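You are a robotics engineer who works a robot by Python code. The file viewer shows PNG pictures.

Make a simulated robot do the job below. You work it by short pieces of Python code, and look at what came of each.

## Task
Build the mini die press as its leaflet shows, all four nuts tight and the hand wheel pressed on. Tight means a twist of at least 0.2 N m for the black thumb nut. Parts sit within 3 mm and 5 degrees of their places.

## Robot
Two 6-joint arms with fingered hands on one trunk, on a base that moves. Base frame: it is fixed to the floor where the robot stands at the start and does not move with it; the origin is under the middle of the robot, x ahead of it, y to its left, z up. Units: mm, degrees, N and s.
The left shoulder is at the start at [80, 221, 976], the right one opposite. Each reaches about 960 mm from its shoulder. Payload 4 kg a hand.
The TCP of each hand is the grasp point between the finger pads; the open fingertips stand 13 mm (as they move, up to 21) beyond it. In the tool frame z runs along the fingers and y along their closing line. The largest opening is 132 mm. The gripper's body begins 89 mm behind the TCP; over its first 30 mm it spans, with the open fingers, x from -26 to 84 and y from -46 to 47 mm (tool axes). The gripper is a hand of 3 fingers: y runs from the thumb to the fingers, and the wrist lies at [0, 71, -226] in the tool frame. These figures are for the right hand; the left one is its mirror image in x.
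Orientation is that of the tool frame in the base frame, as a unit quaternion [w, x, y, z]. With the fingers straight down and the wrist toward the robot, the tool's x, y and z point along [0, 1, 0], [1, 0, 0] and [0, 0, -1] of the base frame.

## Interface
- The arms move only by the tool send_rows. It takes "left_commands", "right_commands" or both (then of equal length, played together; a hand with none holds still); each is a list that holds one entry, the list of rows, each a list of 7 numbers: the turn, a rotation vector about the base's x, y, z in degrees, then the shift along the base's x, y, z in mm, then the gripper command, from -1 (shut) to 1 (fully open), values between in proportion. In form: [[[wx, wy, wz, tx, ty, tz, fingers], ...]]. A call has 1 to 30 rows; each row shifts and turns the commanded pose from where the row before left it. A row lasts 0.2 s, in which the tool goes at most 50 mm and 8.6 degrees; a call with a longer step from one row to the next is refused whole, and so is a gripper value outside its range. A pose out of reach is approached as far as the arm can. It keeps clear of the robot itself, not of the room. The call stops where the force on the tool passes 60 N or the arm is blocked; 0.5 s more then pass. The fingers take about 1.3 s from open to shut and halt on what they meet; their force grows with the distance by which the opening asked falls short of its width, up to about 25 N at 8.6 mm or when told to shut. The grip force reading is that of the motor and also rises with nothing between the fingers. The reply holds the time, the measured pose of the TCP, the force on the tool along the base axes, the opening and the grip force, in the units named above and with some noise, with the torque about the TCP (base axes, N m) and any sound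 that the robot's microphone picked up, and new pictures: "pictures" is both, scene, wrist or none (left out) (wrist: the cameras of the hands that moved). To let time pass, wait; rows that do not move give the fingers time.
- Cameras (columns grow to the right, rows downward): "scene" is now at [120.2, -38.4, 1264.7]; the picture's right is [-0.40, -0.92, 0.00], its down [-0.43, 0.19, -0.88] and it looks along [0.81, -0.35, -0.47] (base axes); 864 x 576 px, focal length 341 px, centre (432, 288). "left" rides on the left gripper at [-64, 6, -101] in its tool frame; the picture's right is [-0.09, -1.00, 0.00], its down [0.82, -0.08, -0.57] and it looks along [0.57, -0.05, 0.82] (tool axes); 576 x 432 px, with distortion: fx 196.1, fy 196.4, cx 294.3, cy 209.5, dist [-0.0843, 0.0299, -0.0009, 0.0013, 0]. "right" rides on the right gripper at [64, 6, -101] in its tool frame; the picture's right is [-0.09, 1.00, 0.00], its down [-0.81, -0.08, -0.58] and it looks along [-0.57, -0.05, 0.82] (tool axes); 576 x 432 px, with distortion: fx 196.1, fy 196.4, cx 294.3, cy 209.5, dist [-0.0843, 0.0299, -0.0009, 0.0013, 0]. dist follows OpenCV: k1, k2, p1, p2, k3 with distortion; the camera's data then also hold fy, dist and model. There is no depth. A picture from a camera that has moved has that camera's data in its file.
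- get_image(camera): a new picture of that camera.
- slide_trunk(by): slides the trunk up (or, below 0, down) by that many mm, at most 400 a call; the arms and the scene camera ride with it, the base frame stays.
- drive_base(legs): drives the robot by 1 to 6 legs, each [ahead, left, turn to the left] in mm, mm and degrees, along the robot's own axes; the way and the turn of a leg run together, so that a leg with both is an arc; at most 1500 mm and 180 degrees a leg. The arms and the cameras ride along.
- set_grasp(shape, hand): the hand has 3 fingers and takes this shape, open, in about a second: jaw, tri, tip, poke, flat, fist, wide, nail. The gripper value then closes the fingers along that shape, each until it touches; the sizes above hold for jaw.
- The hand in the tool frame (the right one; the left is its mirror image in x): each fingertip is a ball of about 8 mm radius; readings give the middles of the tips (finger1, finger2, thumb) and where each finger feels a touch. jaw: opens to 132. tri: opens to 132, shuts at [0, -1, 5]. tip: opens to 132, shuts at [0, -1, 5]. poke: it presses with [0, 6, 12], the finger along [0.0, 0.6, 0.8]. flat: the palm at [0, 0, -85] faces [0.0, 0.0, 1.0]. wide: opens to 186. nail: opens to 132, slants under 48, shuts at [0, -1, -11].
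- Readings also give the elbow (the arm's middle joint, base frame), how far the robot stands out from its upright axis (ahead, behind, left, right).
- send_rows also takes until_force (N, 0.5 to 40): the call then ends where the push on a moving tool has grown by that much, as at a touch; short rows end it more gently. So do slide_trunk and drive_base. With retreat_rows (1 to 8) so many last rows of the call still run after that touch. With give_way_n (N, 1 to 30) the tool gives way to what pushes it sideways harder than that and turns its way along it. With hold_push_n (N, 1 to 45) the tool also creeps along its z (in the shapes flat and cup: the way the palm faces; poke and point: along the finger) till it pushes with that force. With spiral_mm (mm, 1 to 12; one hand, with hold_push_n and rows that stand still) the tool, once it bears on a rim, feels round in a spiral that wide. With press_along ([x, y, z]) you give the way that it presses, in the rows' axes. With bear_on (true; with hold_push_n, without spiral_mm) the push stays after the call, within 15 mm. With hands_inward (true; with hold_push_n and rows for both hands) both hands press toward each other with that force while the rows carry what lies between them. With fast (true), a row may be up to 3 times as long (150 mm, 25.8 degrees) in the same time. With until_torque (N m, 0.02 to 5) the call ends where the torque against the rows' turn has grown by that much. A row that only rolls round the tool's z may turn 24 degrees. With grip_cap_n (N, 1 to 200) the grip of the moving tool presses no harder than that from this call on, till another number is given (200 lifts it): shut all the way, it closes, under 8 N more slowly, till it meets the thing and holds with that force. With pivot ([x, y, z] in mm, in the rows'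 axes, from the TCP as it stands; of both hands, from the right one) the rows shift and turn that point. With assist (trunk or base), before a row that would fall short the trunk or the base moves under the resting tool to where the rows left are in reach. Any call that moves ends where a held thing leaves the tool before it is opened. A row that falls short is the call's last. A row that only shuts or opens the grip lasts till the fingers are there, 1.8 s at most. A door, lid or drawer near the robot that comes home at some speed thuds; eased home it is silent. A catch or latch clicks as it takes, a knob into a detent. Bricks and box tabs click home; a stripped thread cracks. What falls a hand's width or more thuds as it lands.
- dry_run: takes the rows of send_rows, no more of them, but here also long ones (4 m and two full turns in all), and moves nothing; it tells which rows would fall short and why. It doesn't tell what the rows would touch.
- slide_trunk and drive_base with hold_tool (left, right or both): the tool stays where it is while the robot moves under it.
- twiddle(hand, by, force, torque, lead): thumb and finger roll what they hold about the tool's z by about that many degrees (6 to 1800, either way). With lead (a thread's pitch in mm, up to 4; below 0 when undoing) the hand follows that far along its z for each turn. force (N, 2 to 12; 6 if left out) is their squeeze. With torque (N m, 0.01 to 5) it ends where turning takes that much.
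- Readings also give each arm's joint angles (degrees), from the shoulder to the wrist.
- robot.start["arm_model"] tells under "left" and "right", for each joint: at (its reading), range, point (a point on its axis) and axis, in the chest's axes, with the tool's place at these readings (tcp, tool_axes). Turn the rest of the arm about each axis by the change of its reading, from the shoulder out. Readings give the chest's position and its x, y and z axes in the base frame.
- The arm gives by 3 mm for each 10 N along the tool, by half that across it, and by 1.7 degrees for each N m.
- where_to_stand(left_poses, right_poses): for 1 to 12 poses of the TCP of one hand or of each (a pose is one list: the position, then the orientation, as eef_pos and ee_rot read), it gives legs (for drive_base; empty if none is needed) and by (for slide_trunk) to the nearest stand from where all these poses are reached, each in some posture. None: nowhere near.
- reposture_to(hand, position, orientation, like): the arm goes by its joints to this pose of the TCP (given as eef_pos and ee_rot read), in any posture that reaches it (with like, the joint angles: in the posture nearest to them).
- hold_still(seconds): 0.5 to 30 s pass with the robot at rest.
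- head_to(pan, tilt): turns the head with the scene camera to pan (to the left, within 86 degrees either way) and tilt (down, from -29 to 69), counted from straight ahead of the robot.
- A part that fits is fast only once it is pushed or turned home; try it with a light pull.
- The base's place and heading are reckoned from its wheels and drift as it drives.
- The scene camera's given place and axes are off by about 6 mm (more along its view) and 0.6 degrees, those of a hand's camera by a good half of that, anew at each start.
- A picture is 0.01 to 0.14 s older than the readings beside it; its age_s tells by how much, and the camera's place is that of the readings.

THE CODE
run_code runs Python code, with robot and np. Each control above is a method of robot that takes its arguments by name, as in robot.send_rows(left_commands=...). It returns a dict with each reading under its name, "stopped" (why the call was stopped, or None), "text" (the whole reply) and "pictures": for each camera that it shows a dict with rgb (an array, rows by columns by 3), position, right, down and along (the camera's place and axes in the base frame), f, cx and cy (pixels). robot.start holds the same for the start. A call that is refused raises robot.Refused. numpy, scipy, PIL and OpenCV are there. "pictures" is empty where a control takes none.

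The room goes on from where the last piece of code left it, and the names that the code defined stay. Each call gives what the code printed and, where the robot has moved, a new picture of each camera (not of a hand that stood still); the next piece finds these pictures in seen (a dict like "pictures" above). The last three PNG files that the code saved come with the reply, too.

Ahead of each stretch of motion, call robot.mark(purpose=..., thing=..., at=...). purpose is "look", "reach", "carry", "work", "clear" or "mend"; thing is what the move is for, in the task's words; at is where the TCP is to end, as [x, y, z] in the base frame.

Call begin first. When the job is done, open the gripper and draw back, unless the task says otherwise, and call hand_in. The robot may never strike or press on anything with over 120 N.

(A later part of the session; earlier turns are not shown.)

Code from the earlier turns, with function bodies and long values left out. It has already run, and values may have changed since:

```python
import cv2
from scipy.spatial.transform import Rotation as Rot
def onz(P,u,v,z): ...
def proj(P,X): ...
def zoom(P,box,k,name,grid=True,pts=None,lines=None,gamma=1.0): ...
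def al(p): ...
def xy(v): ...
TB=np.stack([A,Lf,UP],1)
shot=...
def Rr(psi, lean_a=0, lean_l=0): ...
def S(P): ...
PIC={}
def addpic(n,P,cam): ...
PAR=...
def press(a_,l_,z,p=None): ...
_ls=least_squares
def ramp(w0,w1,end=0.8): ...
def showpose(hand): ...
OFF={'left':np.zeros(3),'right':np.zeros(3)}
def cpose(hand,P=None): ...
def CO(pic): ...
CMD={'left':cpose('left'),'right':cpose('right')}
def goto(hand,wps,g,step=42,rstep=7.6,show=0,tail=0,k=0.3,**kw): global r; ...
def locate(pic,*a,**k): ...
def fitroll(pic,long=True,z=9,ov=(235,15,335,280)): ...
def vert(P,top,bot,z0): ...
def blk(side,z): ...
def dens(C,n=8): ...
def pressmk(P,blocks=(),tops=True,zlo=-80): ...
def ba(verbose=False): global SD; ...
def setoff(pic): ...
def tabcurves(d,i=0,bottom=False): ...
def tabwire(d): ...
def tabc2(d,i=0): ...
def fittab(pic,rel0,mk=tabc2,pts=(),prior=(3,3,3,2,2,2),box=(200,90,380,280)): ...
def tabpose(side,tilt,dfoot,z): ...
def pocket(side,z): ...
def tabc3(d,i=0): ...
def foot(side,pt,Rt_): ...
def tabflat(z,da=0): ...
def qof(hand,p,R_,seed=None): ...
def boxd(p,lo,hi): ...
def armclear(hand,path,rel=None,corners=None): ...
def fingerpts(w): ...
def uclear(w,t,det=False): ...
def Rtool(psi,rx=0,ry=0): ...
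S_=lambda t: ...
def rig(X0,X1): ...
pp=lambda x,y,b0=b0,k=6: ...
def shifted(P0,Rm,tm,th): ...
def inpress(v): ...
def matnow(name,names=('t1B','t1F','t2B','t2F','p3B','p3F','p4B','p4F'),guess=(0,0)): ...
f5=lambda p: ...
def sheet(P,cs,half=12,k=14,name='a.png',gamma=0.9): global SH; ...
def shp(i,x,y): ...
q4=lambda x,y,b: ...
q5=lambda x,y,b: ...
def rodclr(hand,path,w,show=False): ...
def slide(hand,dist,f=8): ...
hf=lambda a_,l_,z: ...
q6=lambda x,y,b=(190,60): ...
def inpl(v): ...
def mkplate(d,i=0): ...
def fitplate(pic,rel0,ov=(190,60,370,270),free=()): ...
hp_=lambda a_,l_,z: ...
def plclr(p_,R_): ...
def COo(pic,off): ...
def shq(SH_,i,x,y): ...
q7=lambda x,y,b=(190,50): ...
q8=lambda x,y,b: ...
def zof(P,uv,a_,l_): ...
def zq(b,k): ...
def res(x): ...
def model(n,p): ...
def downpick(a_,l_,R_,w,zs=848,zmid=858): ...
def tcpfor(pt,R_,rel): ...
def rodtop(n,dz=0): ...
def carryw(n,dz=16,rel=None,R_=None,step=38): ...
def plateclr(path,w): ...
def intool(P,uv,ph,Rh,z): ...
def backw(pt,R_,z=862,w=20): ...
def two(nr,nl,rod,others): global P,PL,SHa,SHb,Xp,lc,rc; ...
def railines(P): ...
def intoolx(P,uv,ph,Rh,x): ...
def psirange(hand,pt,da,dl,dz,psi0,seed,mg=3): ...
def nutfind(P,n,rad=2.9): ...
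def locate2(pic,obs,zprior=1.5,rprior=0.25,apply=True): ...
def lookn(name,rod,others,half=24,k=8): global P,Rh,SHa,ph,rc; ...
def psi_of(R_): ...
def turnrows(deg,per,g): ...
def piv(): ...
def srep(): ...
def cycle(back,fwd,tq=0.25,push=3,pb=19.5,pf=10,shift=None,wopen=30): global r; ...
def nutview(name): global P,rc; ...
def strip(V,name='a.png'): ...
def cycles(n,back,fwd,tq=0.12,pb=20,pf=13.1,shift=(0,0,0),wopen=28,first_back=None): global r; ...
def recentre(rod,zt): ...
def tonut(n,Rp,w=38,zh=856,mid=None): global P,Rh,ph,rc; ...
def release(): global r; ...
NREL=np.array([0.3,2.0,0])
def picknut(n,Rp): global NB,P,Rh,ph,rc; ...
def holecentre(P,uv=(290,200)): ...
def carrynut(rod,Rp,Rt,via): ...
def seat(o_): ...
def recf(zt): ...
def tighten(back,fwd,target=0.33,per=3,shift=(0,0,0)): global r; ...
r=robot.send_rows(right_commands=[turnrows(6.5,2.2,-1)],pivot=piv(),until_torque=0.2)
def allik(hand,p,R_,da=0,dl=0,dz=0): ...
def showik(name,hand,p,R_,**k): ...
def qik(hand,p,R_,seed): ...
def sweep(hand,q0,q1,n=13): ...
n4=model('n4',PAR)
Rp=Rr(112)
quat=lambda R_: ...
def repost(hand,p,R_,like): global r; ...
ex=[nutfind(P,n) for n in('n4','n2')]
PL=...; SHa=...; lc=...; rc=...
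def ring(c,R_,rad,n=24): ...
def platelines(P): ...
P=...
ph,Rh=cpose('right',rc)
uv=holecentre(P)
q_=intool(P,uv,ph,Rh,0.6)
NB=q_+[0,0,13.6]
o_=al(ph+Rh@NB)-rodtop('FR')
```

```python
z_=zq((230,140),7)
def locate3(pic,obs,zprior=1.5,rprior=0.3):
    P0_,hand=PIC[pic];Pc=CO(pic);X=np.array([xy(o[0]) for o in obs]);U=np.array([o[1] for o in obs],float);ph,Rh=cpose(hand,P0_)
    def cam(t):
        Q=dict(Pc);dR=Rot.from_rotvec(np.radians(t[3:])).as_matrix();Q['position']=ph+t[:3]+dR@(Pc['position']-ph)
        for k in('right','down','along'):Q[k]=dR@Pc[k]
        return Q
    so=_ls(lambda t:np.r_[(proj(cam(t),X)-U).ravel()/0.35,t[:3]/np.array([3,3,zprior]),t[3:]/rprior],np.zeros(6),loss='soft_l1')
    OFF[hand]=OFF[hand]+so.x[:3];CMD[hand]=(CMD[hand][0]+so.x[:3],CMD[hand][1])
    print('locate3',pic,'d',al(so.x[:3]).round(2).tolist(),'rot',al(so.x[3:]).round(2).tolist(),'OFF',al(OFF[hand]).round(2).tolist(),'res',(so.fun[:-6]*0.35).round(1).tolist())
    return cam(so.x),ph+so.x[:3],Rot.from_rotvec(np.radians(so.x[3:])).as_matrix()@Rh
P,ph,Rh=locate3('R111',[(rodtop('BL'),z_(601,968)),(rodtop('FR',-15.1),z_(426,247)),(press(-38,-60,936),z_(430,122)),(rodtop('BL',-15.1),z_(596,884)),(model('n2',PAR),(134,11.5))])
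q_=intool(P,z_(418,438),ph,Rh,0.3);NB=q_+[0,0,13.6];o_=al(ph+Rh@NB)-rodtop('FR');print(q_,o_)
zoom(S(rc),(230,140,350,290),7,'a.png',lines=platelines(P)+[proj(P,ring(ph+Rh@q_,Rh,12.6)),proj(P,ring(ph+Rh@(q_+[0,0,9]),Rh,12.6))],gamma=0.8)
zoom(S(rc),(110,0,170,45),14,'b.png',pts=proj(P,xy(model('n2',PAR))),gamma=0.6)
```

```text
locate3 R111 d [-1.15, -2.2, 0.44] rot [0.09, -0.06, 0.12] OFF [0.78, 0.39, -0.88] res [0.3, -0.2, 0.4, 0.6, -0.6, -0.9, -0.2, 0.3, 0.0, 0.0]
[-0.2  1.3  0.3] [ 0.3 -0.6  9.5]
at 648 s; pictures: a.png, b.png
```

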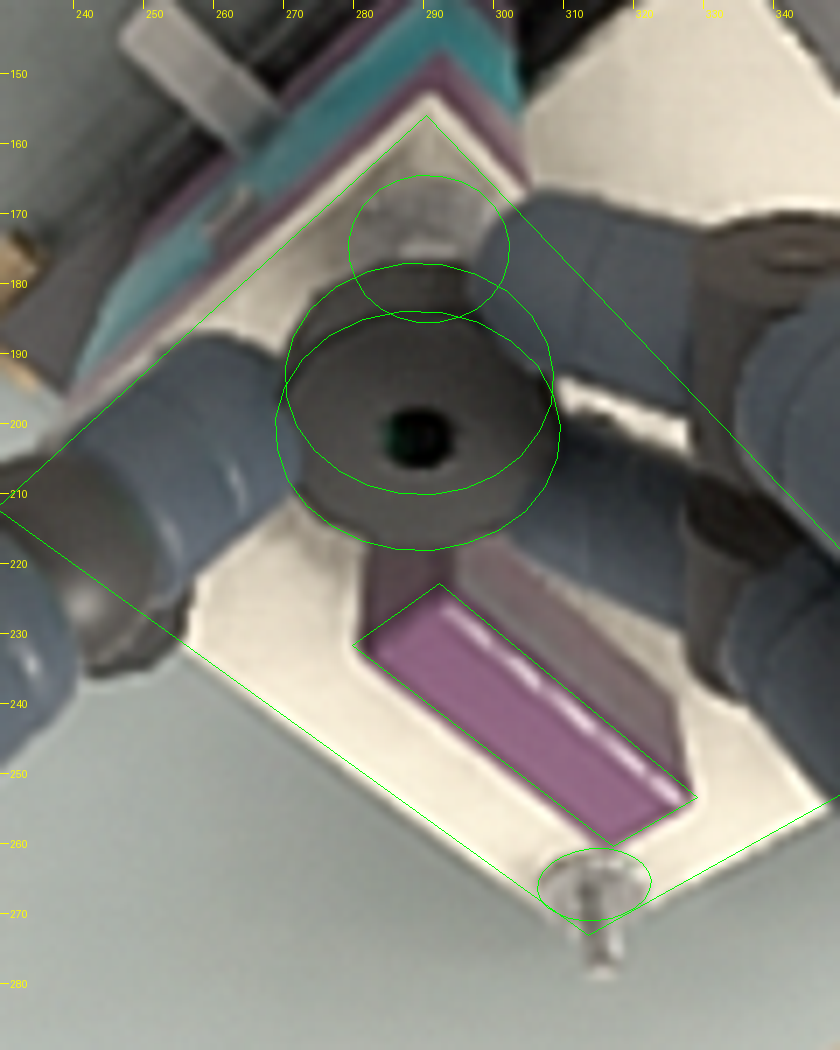

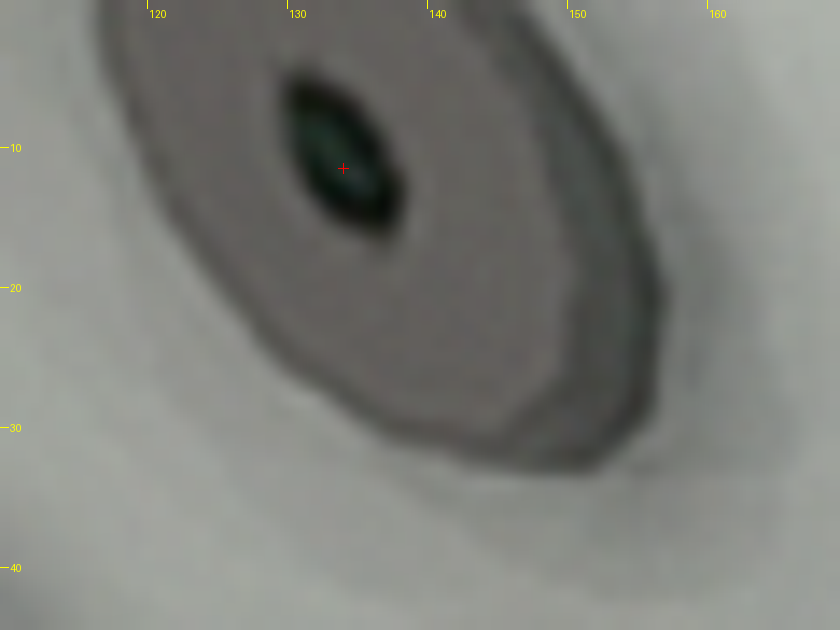

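```python
seat(o_)
lookn('R112','FR',('BL',))
```

```text
t 652.1 right stopped:stopped in row 16 (right hand): the force on the tool changed by as much as was asked; the commanded pose now lies on the row's line, as far along as the tool got F [ 1.8 -2.1  0.4] T [-0.02, 0.02, -0.02] w 12.8 g 10.1 at [504.46, -598.58, 955.32] err [-0.07, 2.0, 3.21] rot [0.22, -0.04, 0.07]
  > right_touch: [[8.6, 8.9, 3.9], [-9.0, 9.3, 3.8], [-0.1, -11.3, 3.3]]
  > stopped in row 16 (right hand): the force on the tool changed by as much as was asked; the commanded pose now lies on the row's line, as far along as the tool got
nut bottom - tip [ -0.1   2.  -11.3]
at 652 s; pictures: scene, right, a.png
```

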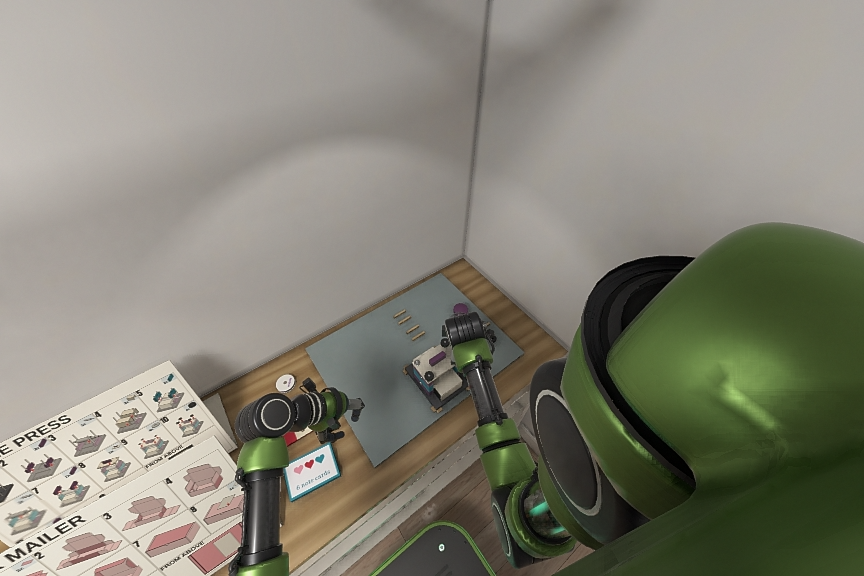

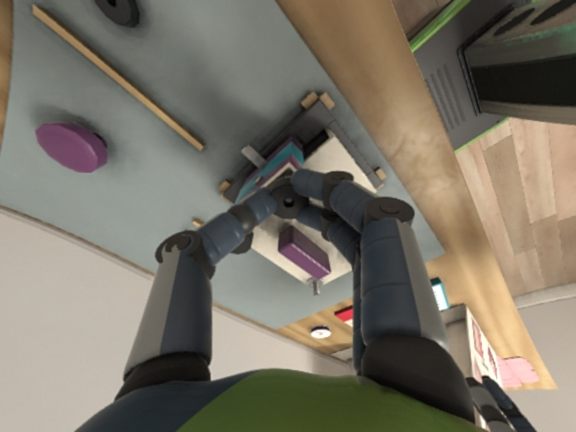

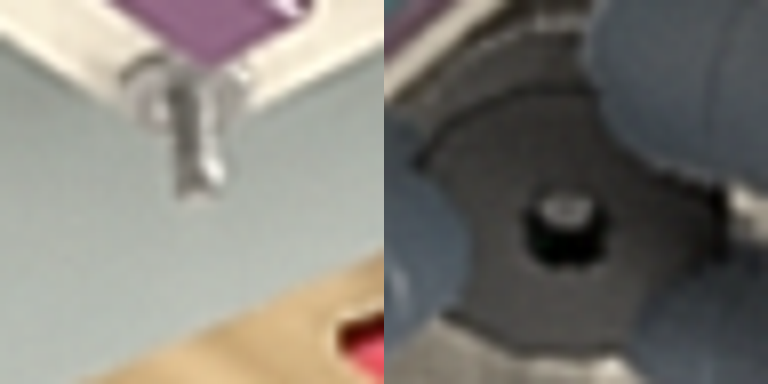

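```python
robot.mark(purpose='work',thing='thumb nut',at=cpose('right')[0].tolist())
NB=np.array([0.2,1.6,14.2])
rows=turnrows(43.5,8.7,-1)
for x in rows[:2]: x[3:6]=(TB@np.array([0.25,-0.4,0])).tolist()
r=robot.send_rows(right_commands=[rows],pivot=piv(),hold_push_n=3,until_torque=0.2);srep();NS=1
VIEWS=[nutview('R113')];ph,Rh=cpose('right',rc)
zoom(S(rc),(220,140,400,300),6,'a.png',lines=platelines(P),gamma=0.7,pts=[proj(P,xy(rodtop(n)))[0] for n in('BR','FR','BL','FL')])
```

```text
t 653.6 right stopped:None F [ 1.5 -0.8  3.1] T [0.04, 0.01, -0.01] w 12.2 g 10.3 at [501.19, -599.54, 956.04]
  > right_touch: [[9.0, 8.6, 3.8], [-9.8, 8.7, 4.2], [-0.2, -10.2, 2.8]]
  psi 99.6 axis [ 500.8 -598.   941.8] q [16.1, -2.8, 0.0, 101.0, -35.9, -80.0, -115.4]
at 654 s; pictures: scene, right, a.png
```

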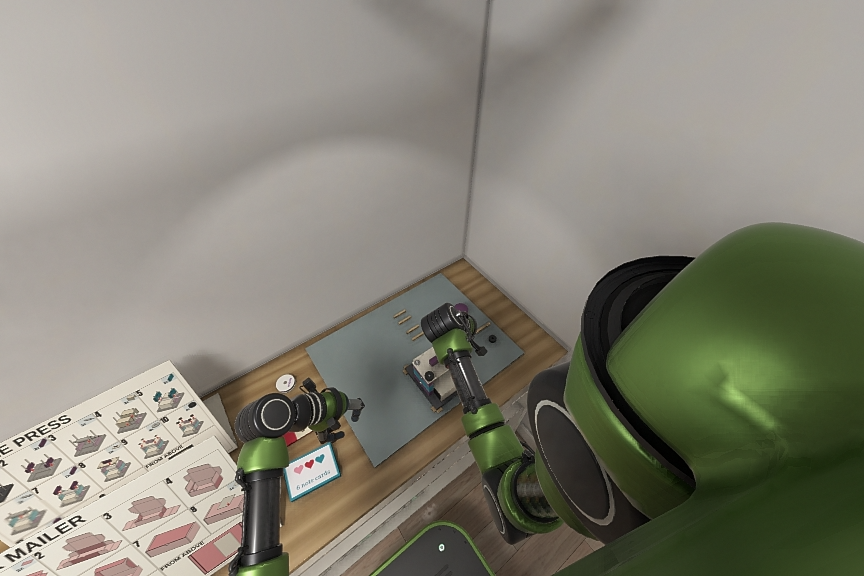

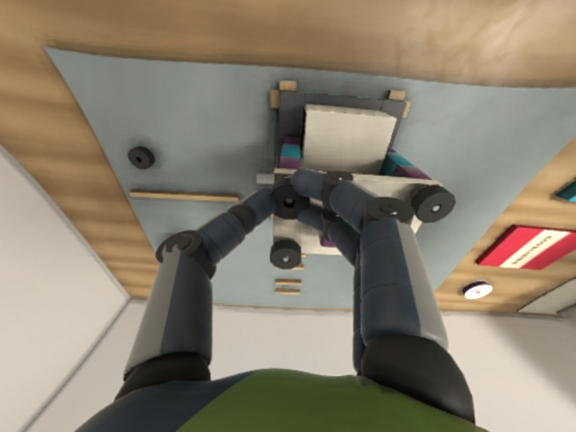

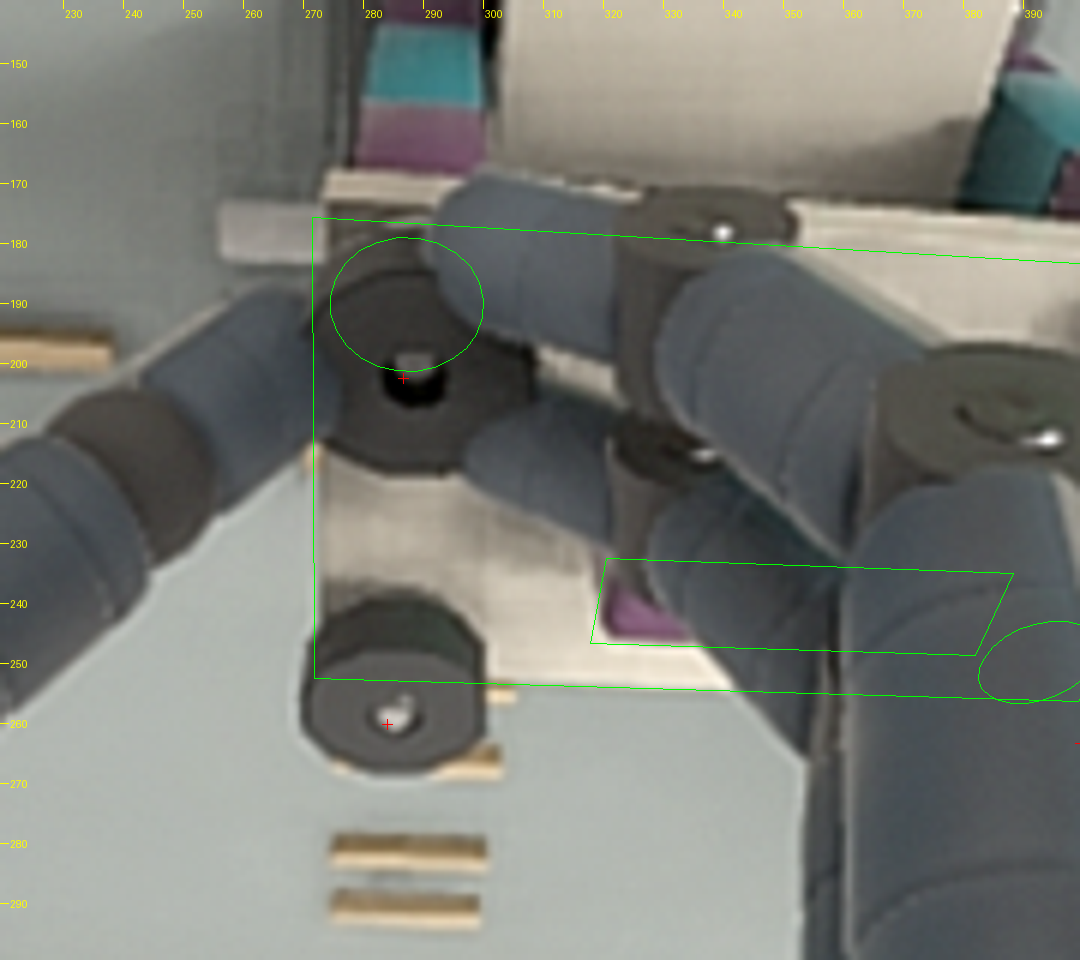

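```python
z_=zq((220,140),6)
sheet(rc,[(435,208),(285,258)],half=16,k=12,name='a.png',gamma=0.9);SHa=list(SH)
P,ph,Rh=locate3('R113',[(rodtop('BR'),z_(393,718)),(rodtop('FL'),(435.6,208.3)),(press(-38,-60,936),z_(325,200)),(model('n2',PAR),nutfind(P,'n2')[1:])],zprior=3)
print(al(ph),Rh.T@(xy(rodtop('FR'))-ph))
```

```text
locate3 R113 d [2.96, -1.35, -1.66] rot [-0.07, -0.04, 0.21] OFF [3.74, -0.96, -2.54] res [0.6, 0.3, -0.1, -0.1, -0.2, -0.1, 0.1, -0.1]
[ 504.2 -600.9  954.4] [0.3 1.3 1.7]
at 654 s; pictures: a.png
```

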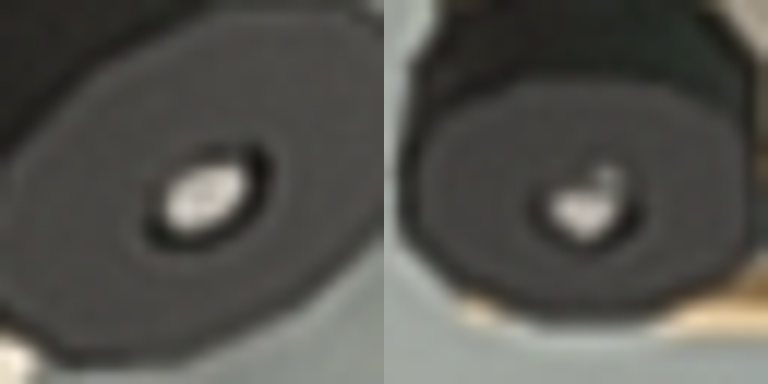

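```python
for i in range(2):
    cycles(3,44,44,pb=22,pf=14.7,shift=recf(953.8));NS+=3
    VIEWS.append(nutview('R114_%d'%i))
    if r['stopped']:break
strip(VIEWS);print(NS,r['right_fingertips'])
```

```text
t 663.2 right stopped:None F [ 0.7 -0.7  0.2] T [0.03, -0.0, 0.05] w 16.2 g 10.2 at [506.12, -601.67, 951.22]
  > right_touch: [[7.3, 13.0, 5.2], [-8.6, 11.2, 5.2], [0.8, -11.3, 3.7]]
  psi 99.4 axis [ 505.7 -600.1  937. ] q [16.2, -2.8, 0.0, 100.6, -35.8, -79.9, -115.2]
t 673.0 right stopped:None F [2.2 0.7 0.4] T [0.02, -0.01, 0.0] w 17.0 g 9.0 at [505.42, -602.28, 951.98]
  > right_touch: [[8.5, 11.7, 6.0], [-9.4, 11.8, 4.9], [0.6, -11.0, 4.3]]
  psi 99.2 axis [ 504.9 -600.7  937.8] q [16.1, -2.7, 0.0, 100.6, -36.1, -80.2, -115.1]
7 [[12.2, 17.8, 5.9], [-12.7, 16.5, 4.8], [-0.4, -18.5, 3.7]]
at 673 s; pictures: scene, right, a.png
```

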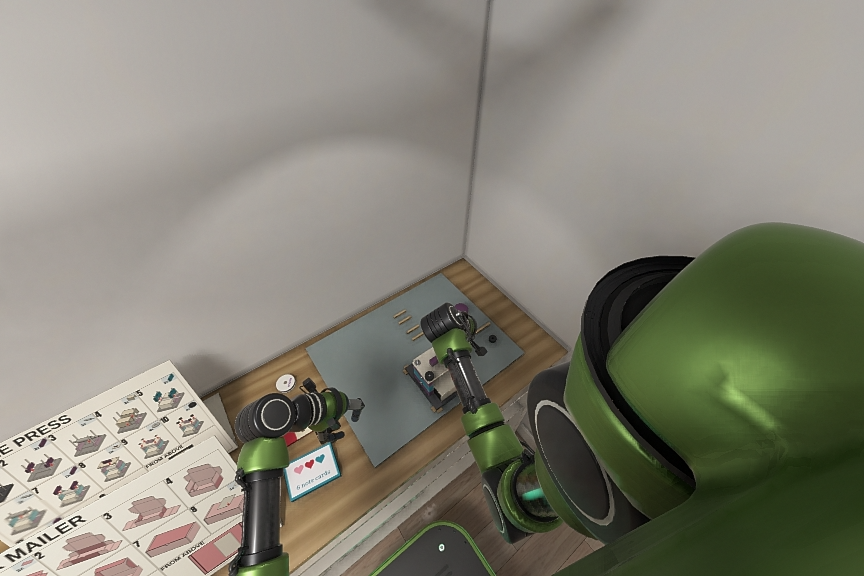

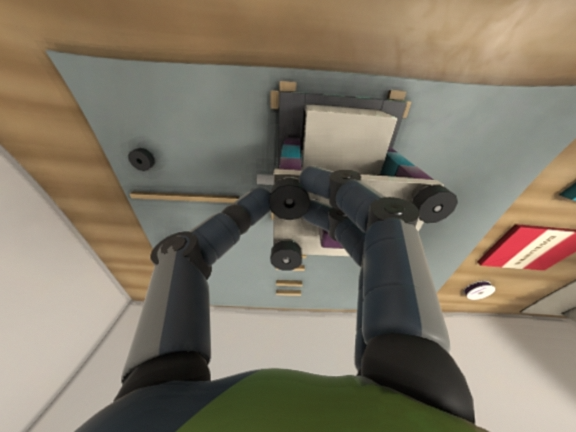

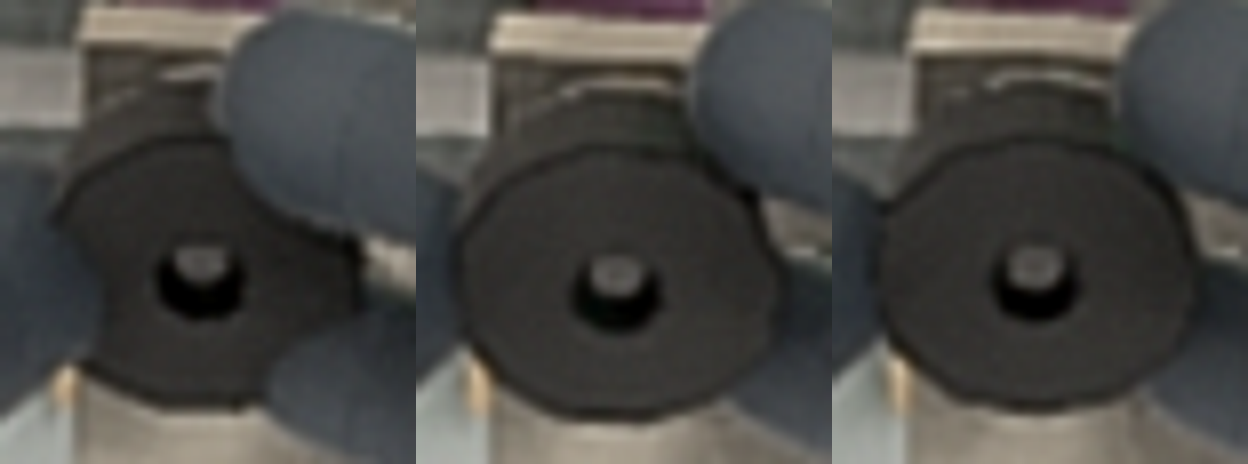

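```python
for i in range(8):
    cycles(3,44,44,pb=22,pf=14.7,shift=recf(953.3));NS+=3
    VIEWS.append(nutview('R115_%d'%i))
    if r['stopped']:break
strip(VIEWS);print(NS)
```

```text
t 682.8 right stopped:None F [ 3.  -1.1  0.4] T [-0.02, -0.0, 0.0] w 16.9 g 9.8 at [506.74, -601.05, 952.16]
  > right_touch: [[9.6, 12.0, 4.2], [-9.2, 11.3, 4.9], [2.3, -11.1, 4.7]]
  psi 99.4 axis [ 506.3 -599.5  938. ] q [16.1, -2.8, 0.0, 100.8, -35.9, -79.9, -115.1]
t 692.1 right stopped:None F [ 0.9 -2.   0.1] T [0.02, 0.02, 0.02] w 16.9 g 10.3 at [506.96, -601.19, 952.25]
  > right_touch: [[7.8, 12.5, 4.3], [-6.3, 11.6, 4.6], [-1.5, -10.6, 3.6]]
  psi 99.3 axis [ 506.5 -599.6  938. ] q [16.1, -2.6, 0.0, 100.6, -35.9, -80.1, -115.1]
t 701.8 right stopped:None F [-0.8 -0.9 -0.4] T [-0.03, 0.04, 0.04] w 16.2 g 8.1 at [506.47, -603.59, 952.69]
  > right_touch: [[7.8, 12.5, 5.2], [-7.5, 11.6, 5.6], [-0.3, -10.0, 4.0]]
  psi 99.1 axis [ 506.  -602.   938.5] q [16.0, -2.5, 0.0, 100.6, -36.2, -80.2, -115.0]
t 712.2 right stopped:None F [-0.9 -0.1 -0.2] T [0.03, -0.04, 0.02] w 18.4 g 6.9 at [506.94, -601.93, 951.92]
  > right_touch: [[7.8, 13.5, 5.4], [-7.9, 9.8, 5.0], [0.7, -10.5, 3.2]]
  psi 99.3 axis [ 506.5 -600.4  937.7] q [16.1, -2.7, 0.0, 100.6, -36.0, -80.0, -115.0]
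t 722.0 right stopped:None F [-0.4  0.  -0.3] T [0.02, 0.02, 0.03] w 17.4 g 6.7 at [506.62, -602.19, 953.12]
  > right_touch: [[8.8, 12.0, 5.6], [-8.4, 11.9, 4.9], [1.5, -10.8, 3.7]]
  psi 99.4 axis [ 506.2 -600.7  938.9] q [16.1, -2.6, 0.0, 100.8, -36.1, -80.2, -115.1]
t 731.6 right stopped:None F [ 1.1 -1.3 -0.3] T [0.04, -0.0, 0.01] w 19.8 g 10.3 at [506.29, -602.94, 951.16]
  > right_touch: [[9.0, 12.2, 5.0], [-6.8, 12.9, 5.0], [-0.3, -9.4, 3.7]]
  psi 99.5 axis [ 505.8 -601.4  937. ] q [16.1, -2.5, 0.0, 100.5, -35.9, -80.2, -115.4]
t 741.0 right stopped:None F [-2.3 -1.7  0.8] T [0.03, 0.03, 0.01] w 17.6 g 8.1 at [506.47, -601.4, 953.77]
  > right_touch: [[6.8, 12.3, 4.4], [-7.3, 10.4, 5.3], [-0.4, -10.4, 3.4]]
  psi 99.2 axis [ 506.1 -599.9  939.6] q [16.1, -2.7, 0.0, 100.7, -36.1, -80.1, -115.0]
t 750.4 right stopped:None F [ 1.   1.5 -0.2] T [0.06, -0.01, 0.02] w 16.0 g 9.4 at [506.76, -602.98, 952.77]
  > right_touch: [[7.1, 12.2, 6.1], [-8.2, 10.7, 5.1], [1.0, -11.5, 3.7]]
  psi 99.5 axis [ 506.3 -601.3  938.5] q [16.3, -2.6, 0.0, 100.7, -35.6, -80.2, -115.5]
31
at 752 s; pictures: scene, a.png
```

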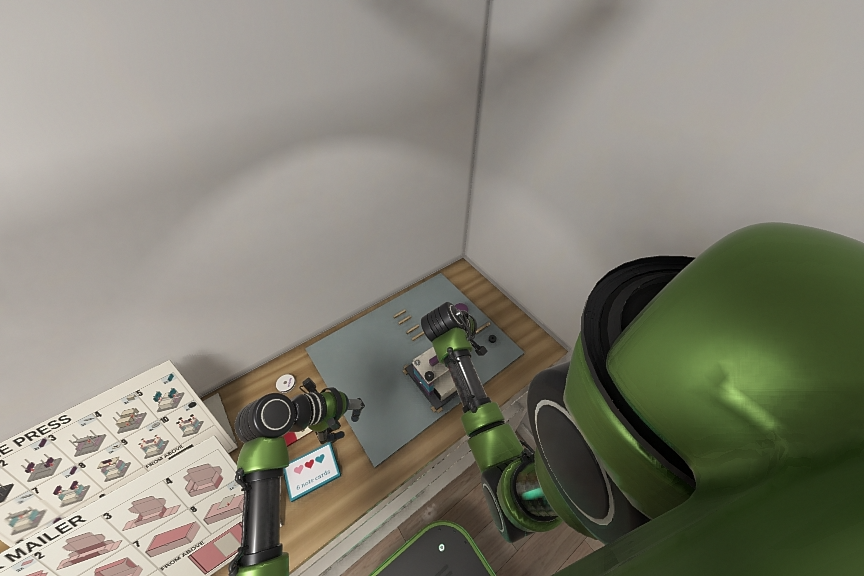

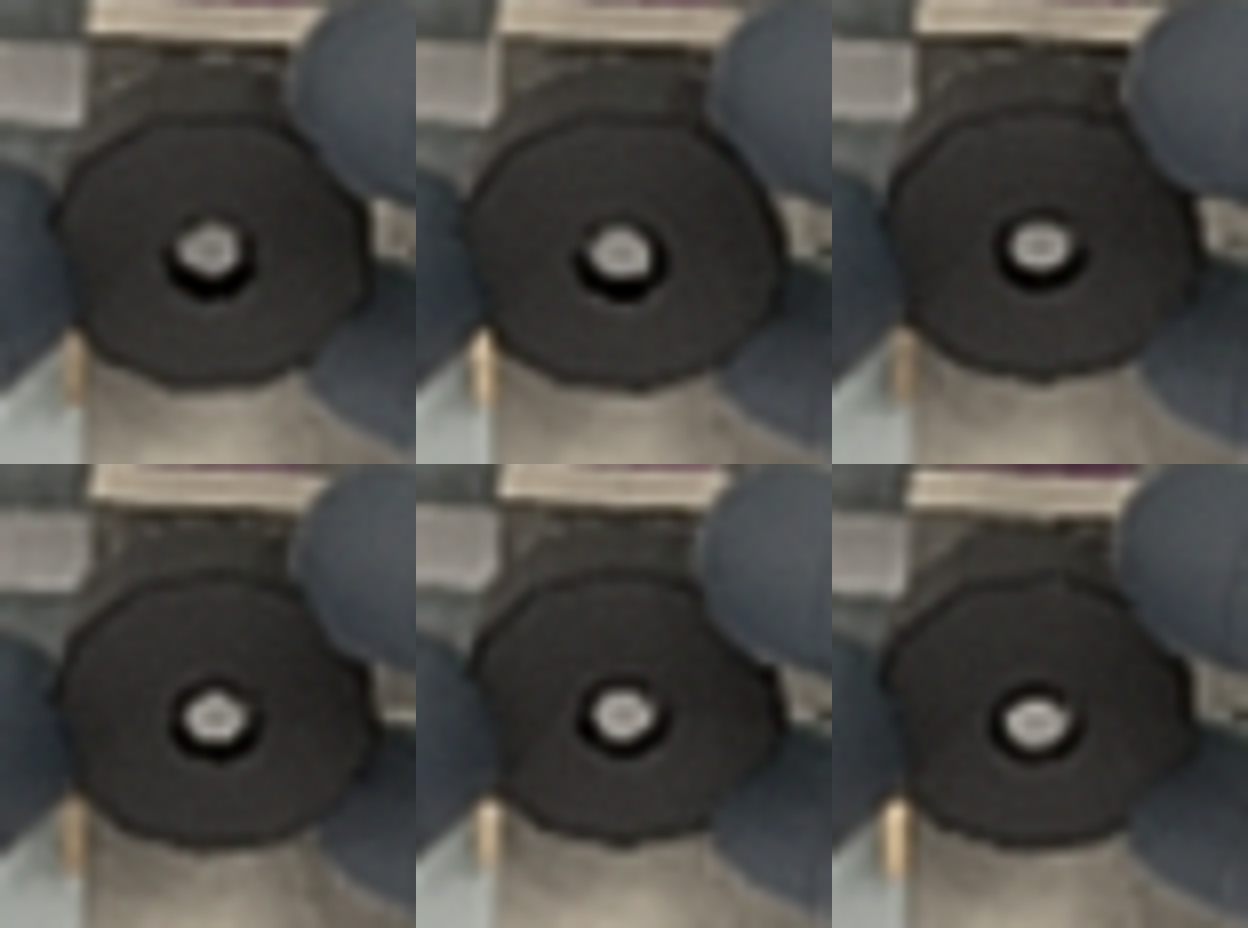

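```python
for i in range(5):
    cycles(3,44,44,pb=22,pf=14.7,shift=recf(952.2));NS+=3
    VIEWS.append(nutview('R116_%d'%i))
    if r['stopped']:break
strip(VIEWS);print(NS)
```

```text
t 767.2 right stopped:None F [0.3 0.5 0.6] T [0.07, 0.03, 0.04] w 19.2 g 10.1 at [504.93, -602.04, 951.2]
  > right_touch: [[8.8, 12.0, 5.1], [-9.0, 11.1, 5.2], [1.3, -11.0, 3.6]]
  psi 99.4 axis [ 504.4 -600.5  937. ] q [16.2, -2.7, 0.0, 100.6, -36.1, -80.0, -115.2]
t 776.8 right stopped:None F [-0.1 -0.8 -0.5] T [0.0, 0.01, 0.08] w 17.6 g 9.9 at [505.31, -602.11, 951.12]
  > right_touch: [[8.1, 12.0, 5.0], [-7.0, 12.3, 5.3], [-1.5, -9.7, 4.5]]
  psi 99.3 axis [ 504.8 -600.6  936.9] q [16.1, -2.6, 0.0, 100.4, -36.1, -80.1, -115.1]
t 786.2 right stopped:None F [-3.7 -1.7 -0.7] T [-0.02, -0.0, 0.2] w 18.8 g 10.4 at [505.1, -602.87, 952.29]
  > right_touch: [[7.0, 11.9, 4.4], [-7.9, 12.3, 4.8], [1.2, -9.7, 2.6]]
  psi 99.1 axis [ 504.6 -601.3  938.1] q [16.3, -2.6, 0.0, 100.6, -35.8, -80.2, -115.1]
t 795.5 right stopped:None F [-3.5  0.4 -0.6] T [-0.02, 0.06, 0.23] w 15.8 g 10.3 at [503.44, -603.46, 951.43]
  > right_touch: [[6.2, 10.2, 4.6], [-8.6, 13.4, 4.6], [0.6, -10.4, 3.9]]
  psi 99.4 axis [ 502.9 -602.   937.2] q [16.2, -2.8, 0.0, 100.6, -36.2, -80.0, -115.3]
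t 804.9 right stopped:None F [-5.2  0.1 -0.2] T [0.04, 0.05, 0.19] w 14.9 g 10.5 at [504.33, -601.35, 950.99]
  > right_touch: [[8.3, 9.3, 5.2], [-8.0, 12.6, 6.1], [1.1, -10.2, 3.9]]
  psi 99.3 axis [ 503.9 -599.8  936.8] q [16.1, -3.0, 0.0, 100.7, -36.2, -79.8, -115.1]
46
at 805 s; pictures: scene, a.png
```

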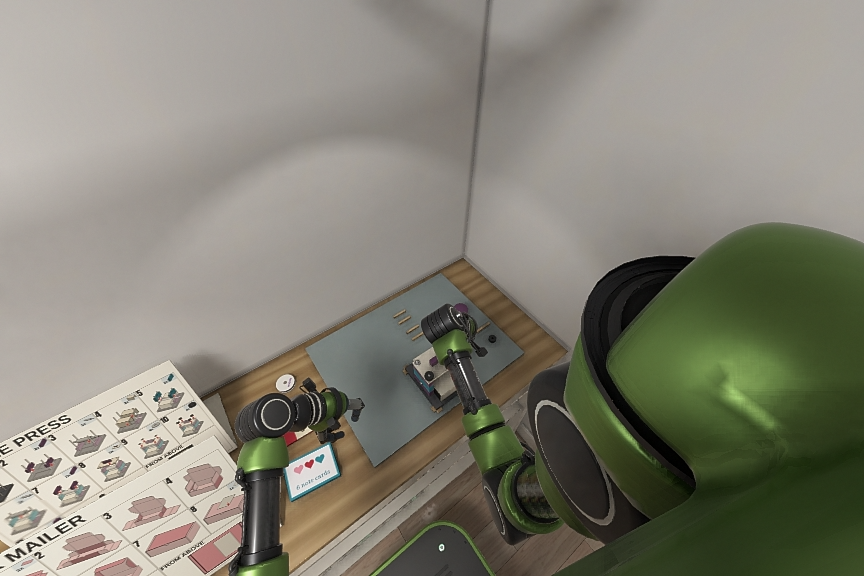

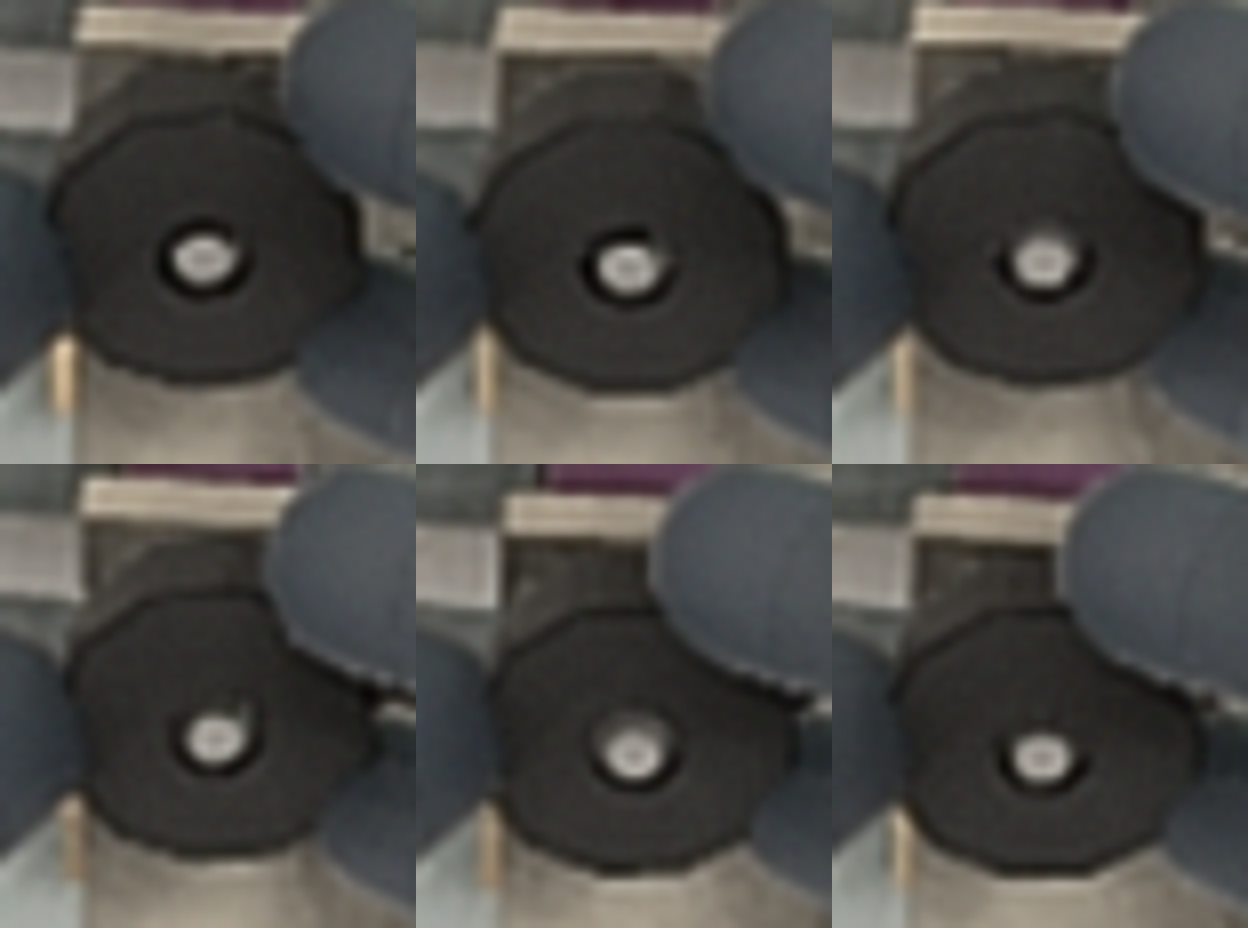

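```python
tighten(40,39,target=0.36,shift=[1.2,0,0.3])
VIEWS.append(nutview('R117'));strip(VIEWS[-2:])
```

```text
t 808.1 right stopped:None F [2.1 0.8 0. ] T [0.01, 0.06, 0.08] w 17.0 g 24.8 at [507.72, -602.1, 951.98]
  > right_touch: [[8.4, 14.0, 4.4], [-9.6, 10.1, 5.2], [1.6, -10.1, 3.4]]
  psi 139.0 axis [ 506.4 -601.1  937.8] q [22.0, -7.3, 0.0, 105.2, -13.4, -60.1, -158.7]
t 812.5 right stopped:None F [ 4.6 -3.3 -0.1] T [0.0, -0.02, 0.26] w 17.2 g 25.0 at [506.26, -602.4, 951.77]
  > right_touch: [[8.8, 13.2, 5.4], [-6.8, 12.2, 4.8], [0.5, -10.5, 3.5]]
  psi 100.6 axis [ 505.8 -600.9  937.6] q [16.2, -2.7, 0.0, 100.5, -35.8, -79.2, -116.2]
turned 38.43535625875312
at 812 s; pictures: scene, right, a.png
```

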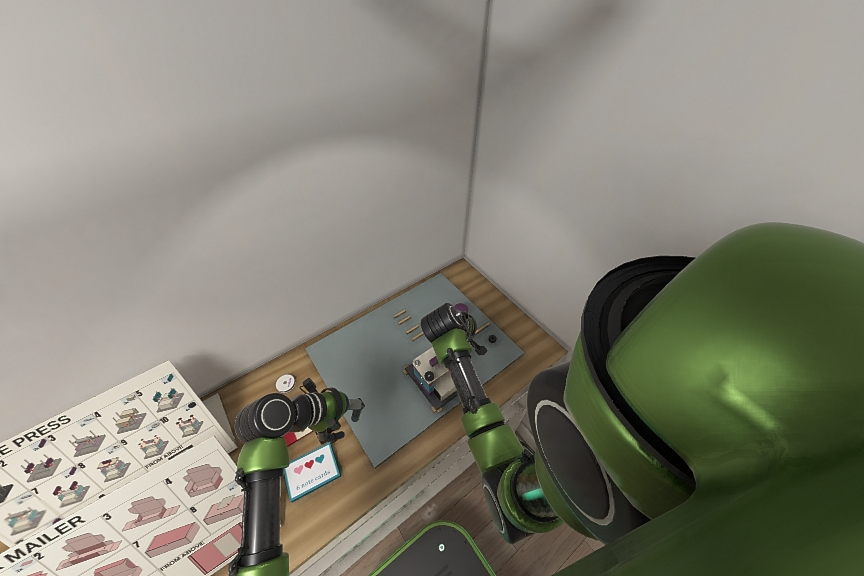

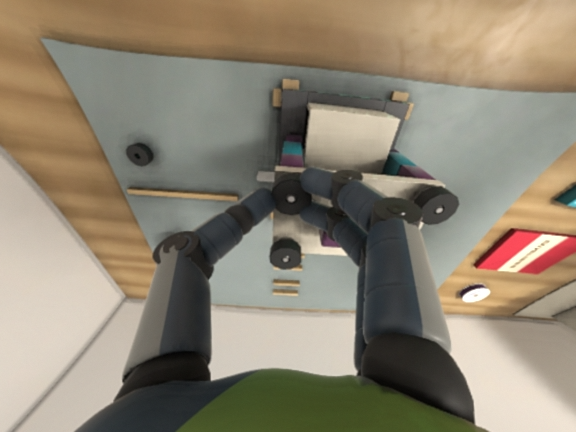

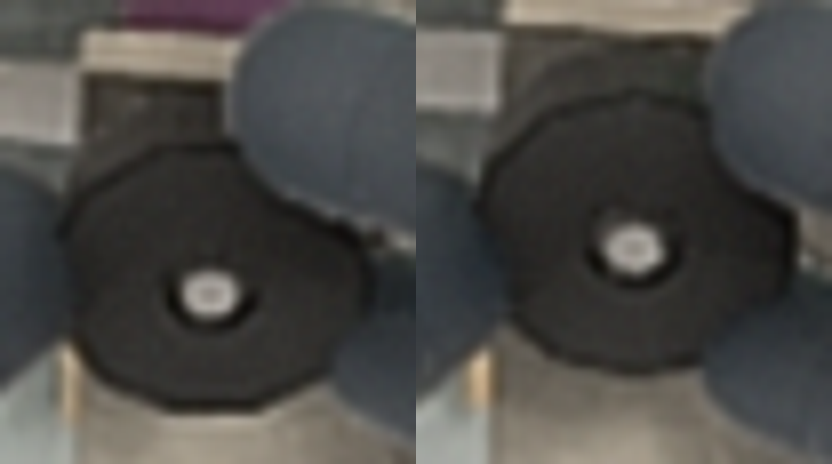

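```python
def tipfind(P,uv,h=7):
    g=P['rgb'].astype(float).mean(2);u0,v0=int(round(uv[0])),int(round(uv[1]));sub=cv2.GaussianBlur(g,(0,0),1.5)[v0-h:v0+h+1,u0-h:u0+h+1];j,i=np.unravel_index(sub.argmax(),sub.shape);u0+=i-h;v0+=j-h;h=5
    sub=g[v0-h:v0+h+1,u0-h:u0+h+1];lo=np.percentile(sub,30);w=np.clip(sub-lo-0.35*(sub.max()-lo),0,0.3*(sub.max()-lo));yy,xx=np.mgrid[-h:h+1,-h:h+1]
    return np.array([u0+(w*xx).sum()/w.sum(),v0+(w*yy).sum()/w.sum()])
obs=[(rodtop(n),tipfind(P,proj(P,xy(rodtop(n)))[0])) for n in('BR','FL','FR')]+[(model('n2',PAR),nutfind(P,'n2')[1:])];print([np.round(o[1],1) for o in obs])
P,ph,Rh=locate3('R117',obs,zprior=3);q_=Rh.T@(xy(rodtop('FR'))-ph);print(al(ph),q_)
```

```text
[array([294.3, 270.6]), array([438.9, 209.9]), array([290.7, 198.6]), array([136.8, 155.7])]
locate3 R117 d [0.02, 0.58, 0.61] rot [-0.1, 0.09, 0.24] OFF [3.76, -0.38, -1.93] res [-8.6, -10.6, 0.1, -0.1, 0.2, 0.6, -0.0, 0.1]
[ 506.3 -601.8  952.4] [ 2.2  2.6 -0.4]
at 812 s; pictures: none, as the robot has not moved
```

```python
tighten(36,36,target=0.36,shift=[-1.5,0.4,-0.3])
VIEWS.append(nutview('R118'));strip(VIEWS[-3:])
```

```text
t 816.4 right stopped:None F [ 1.7 -1.8  0.4] T [0.0, 0.01, -0.03] w 18.1 g 17.0 at [505.24, -600.73, 951.08]
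  > right_touch: [[8.6, 9.8, 5.0], [-6.9, 11.6, 5.0], [0.2, -10.9, 3.1]]
  psi 136.1 axis [ 503.9 -599.8  936.9] q [21.2, -7.2, 0.0, 105.1, -16.3, -61.2, -154.7]
t 820.5 right stopped:stopped in row 9 (right hand): the torque grew by the amount asked; the commanded pose is now the measured one F [ 1.9 -2.5  1.3] T [0.01, -0.01, 0.31] w 18.0 g 24.7 at [505.42, -601.29, 951.46]
  > right_touch: [[7.8, 10.3, 3.9], [-8.4, 11.4, 4.6], [1.1, -10.7, 3.9]]
  > stopped in row 9 (right hand): the torque grew by the amount asked; the commanded pose is now the measured one
  psi 112.9 axis [ 504.5 -599.9  937.3] q [17.6, -4.9, 0.0, 102.7, -30.8, -71.9, -128.1]
turned 23.207938267084984
at 820 s; pictures: scene, right, a.png
```

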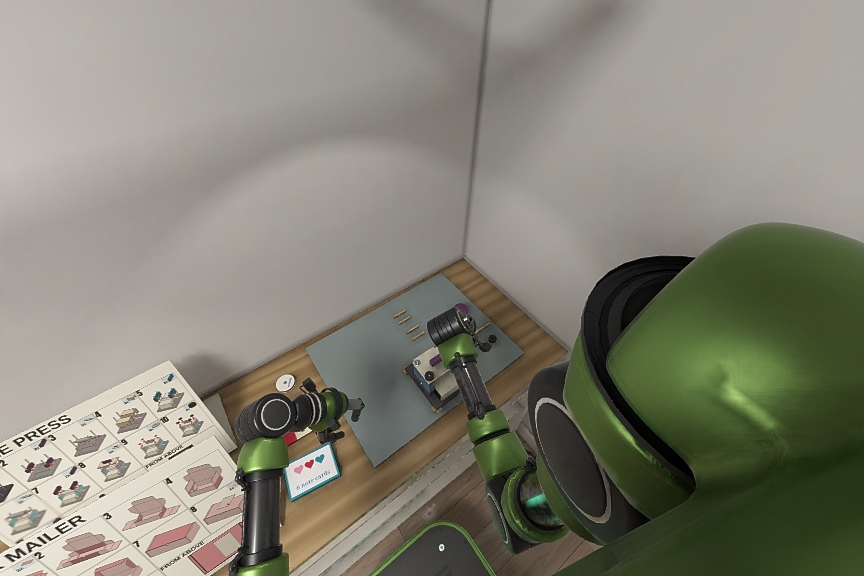

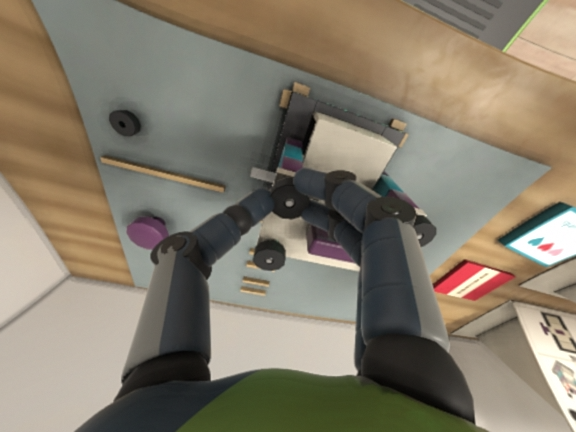

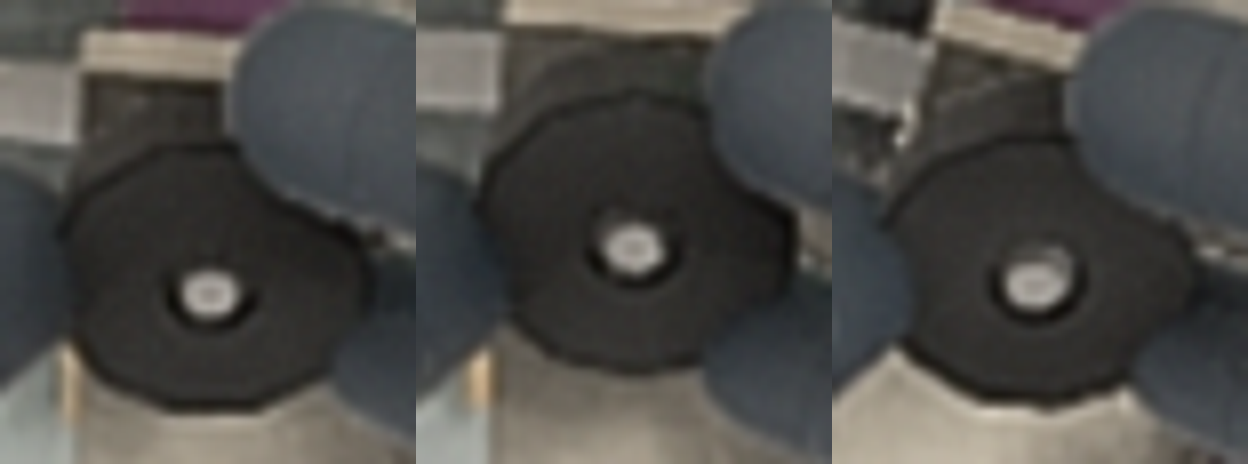

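```python
g_=robot.get_image(camera='right');print(g_['text'][:1200]);print(r['clock'],NS,NB)
showpose('right');showpose('left')
```

```text
taken
820.5 46 [ 0.2  1.6 14.2]
right cam-derived [505.42, -601.29, 951.46] psi,ry,rx [112.93, 0.3, 0.03]
left cam-derived [498.93, -265.14, 1001.27] psi,ry,rx [90.1, -0.02, -9.32]
at 820 s; pictures: none, as the robot has not moved
```

```python
Rp=Rr(116)
release();tonut('n2',Rp)
rc=shot('right',4);addpic('R119',rc,'right');P=CO('R119');ph,Rh=cpose('right',rc)
ex=[nutfind(P,'n2')];print(ex)
zoom(S(rc),(200,130,440,310),4,'a.png',pts=[e[1:] for e in ex]+[proj(P,ph+Rh@np.array(t_))[0] for t_ in r['right_fingertips']],gamma=0.6,lines=railines(P))
print(Rh.T@(onz(P,*ex[0][1:],843.3)-ph))
```

```text
t 822.6 right stopped:None F [-0.1 -0.5 -0.1] T [0.01, 0.01, 0.0] w 29.9 g 0.1 at [505.77, -601.84, 951.66]
rod clearance [11, 12, 7, 16, 31, 41, 51, 60, 68, 78, 88, 99, 107, 112, 115]
press clearance [7, 12, 22, 27, 34, 43, 55, 65, 68, 74, 82, 90, 88, 85, 85]
rows 8 min margin 27 max joint step 10
t 824.7 right stopped:None F [-0.6  0.3  0.5] T [0.0, 0.01, 0.03] w 38.7 g 0.1 at [530.45, -777.14, 856.17] err [-0.69, 0.81, 0.17] rot [0.25, -0.28, -0.05]
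[('n2', np.float64(286.92251394052045), np.float64(191.31699194547707))]
[ 0.3 -0.4 12.9]
at 825 s; pictures: scene, right, a.png
```

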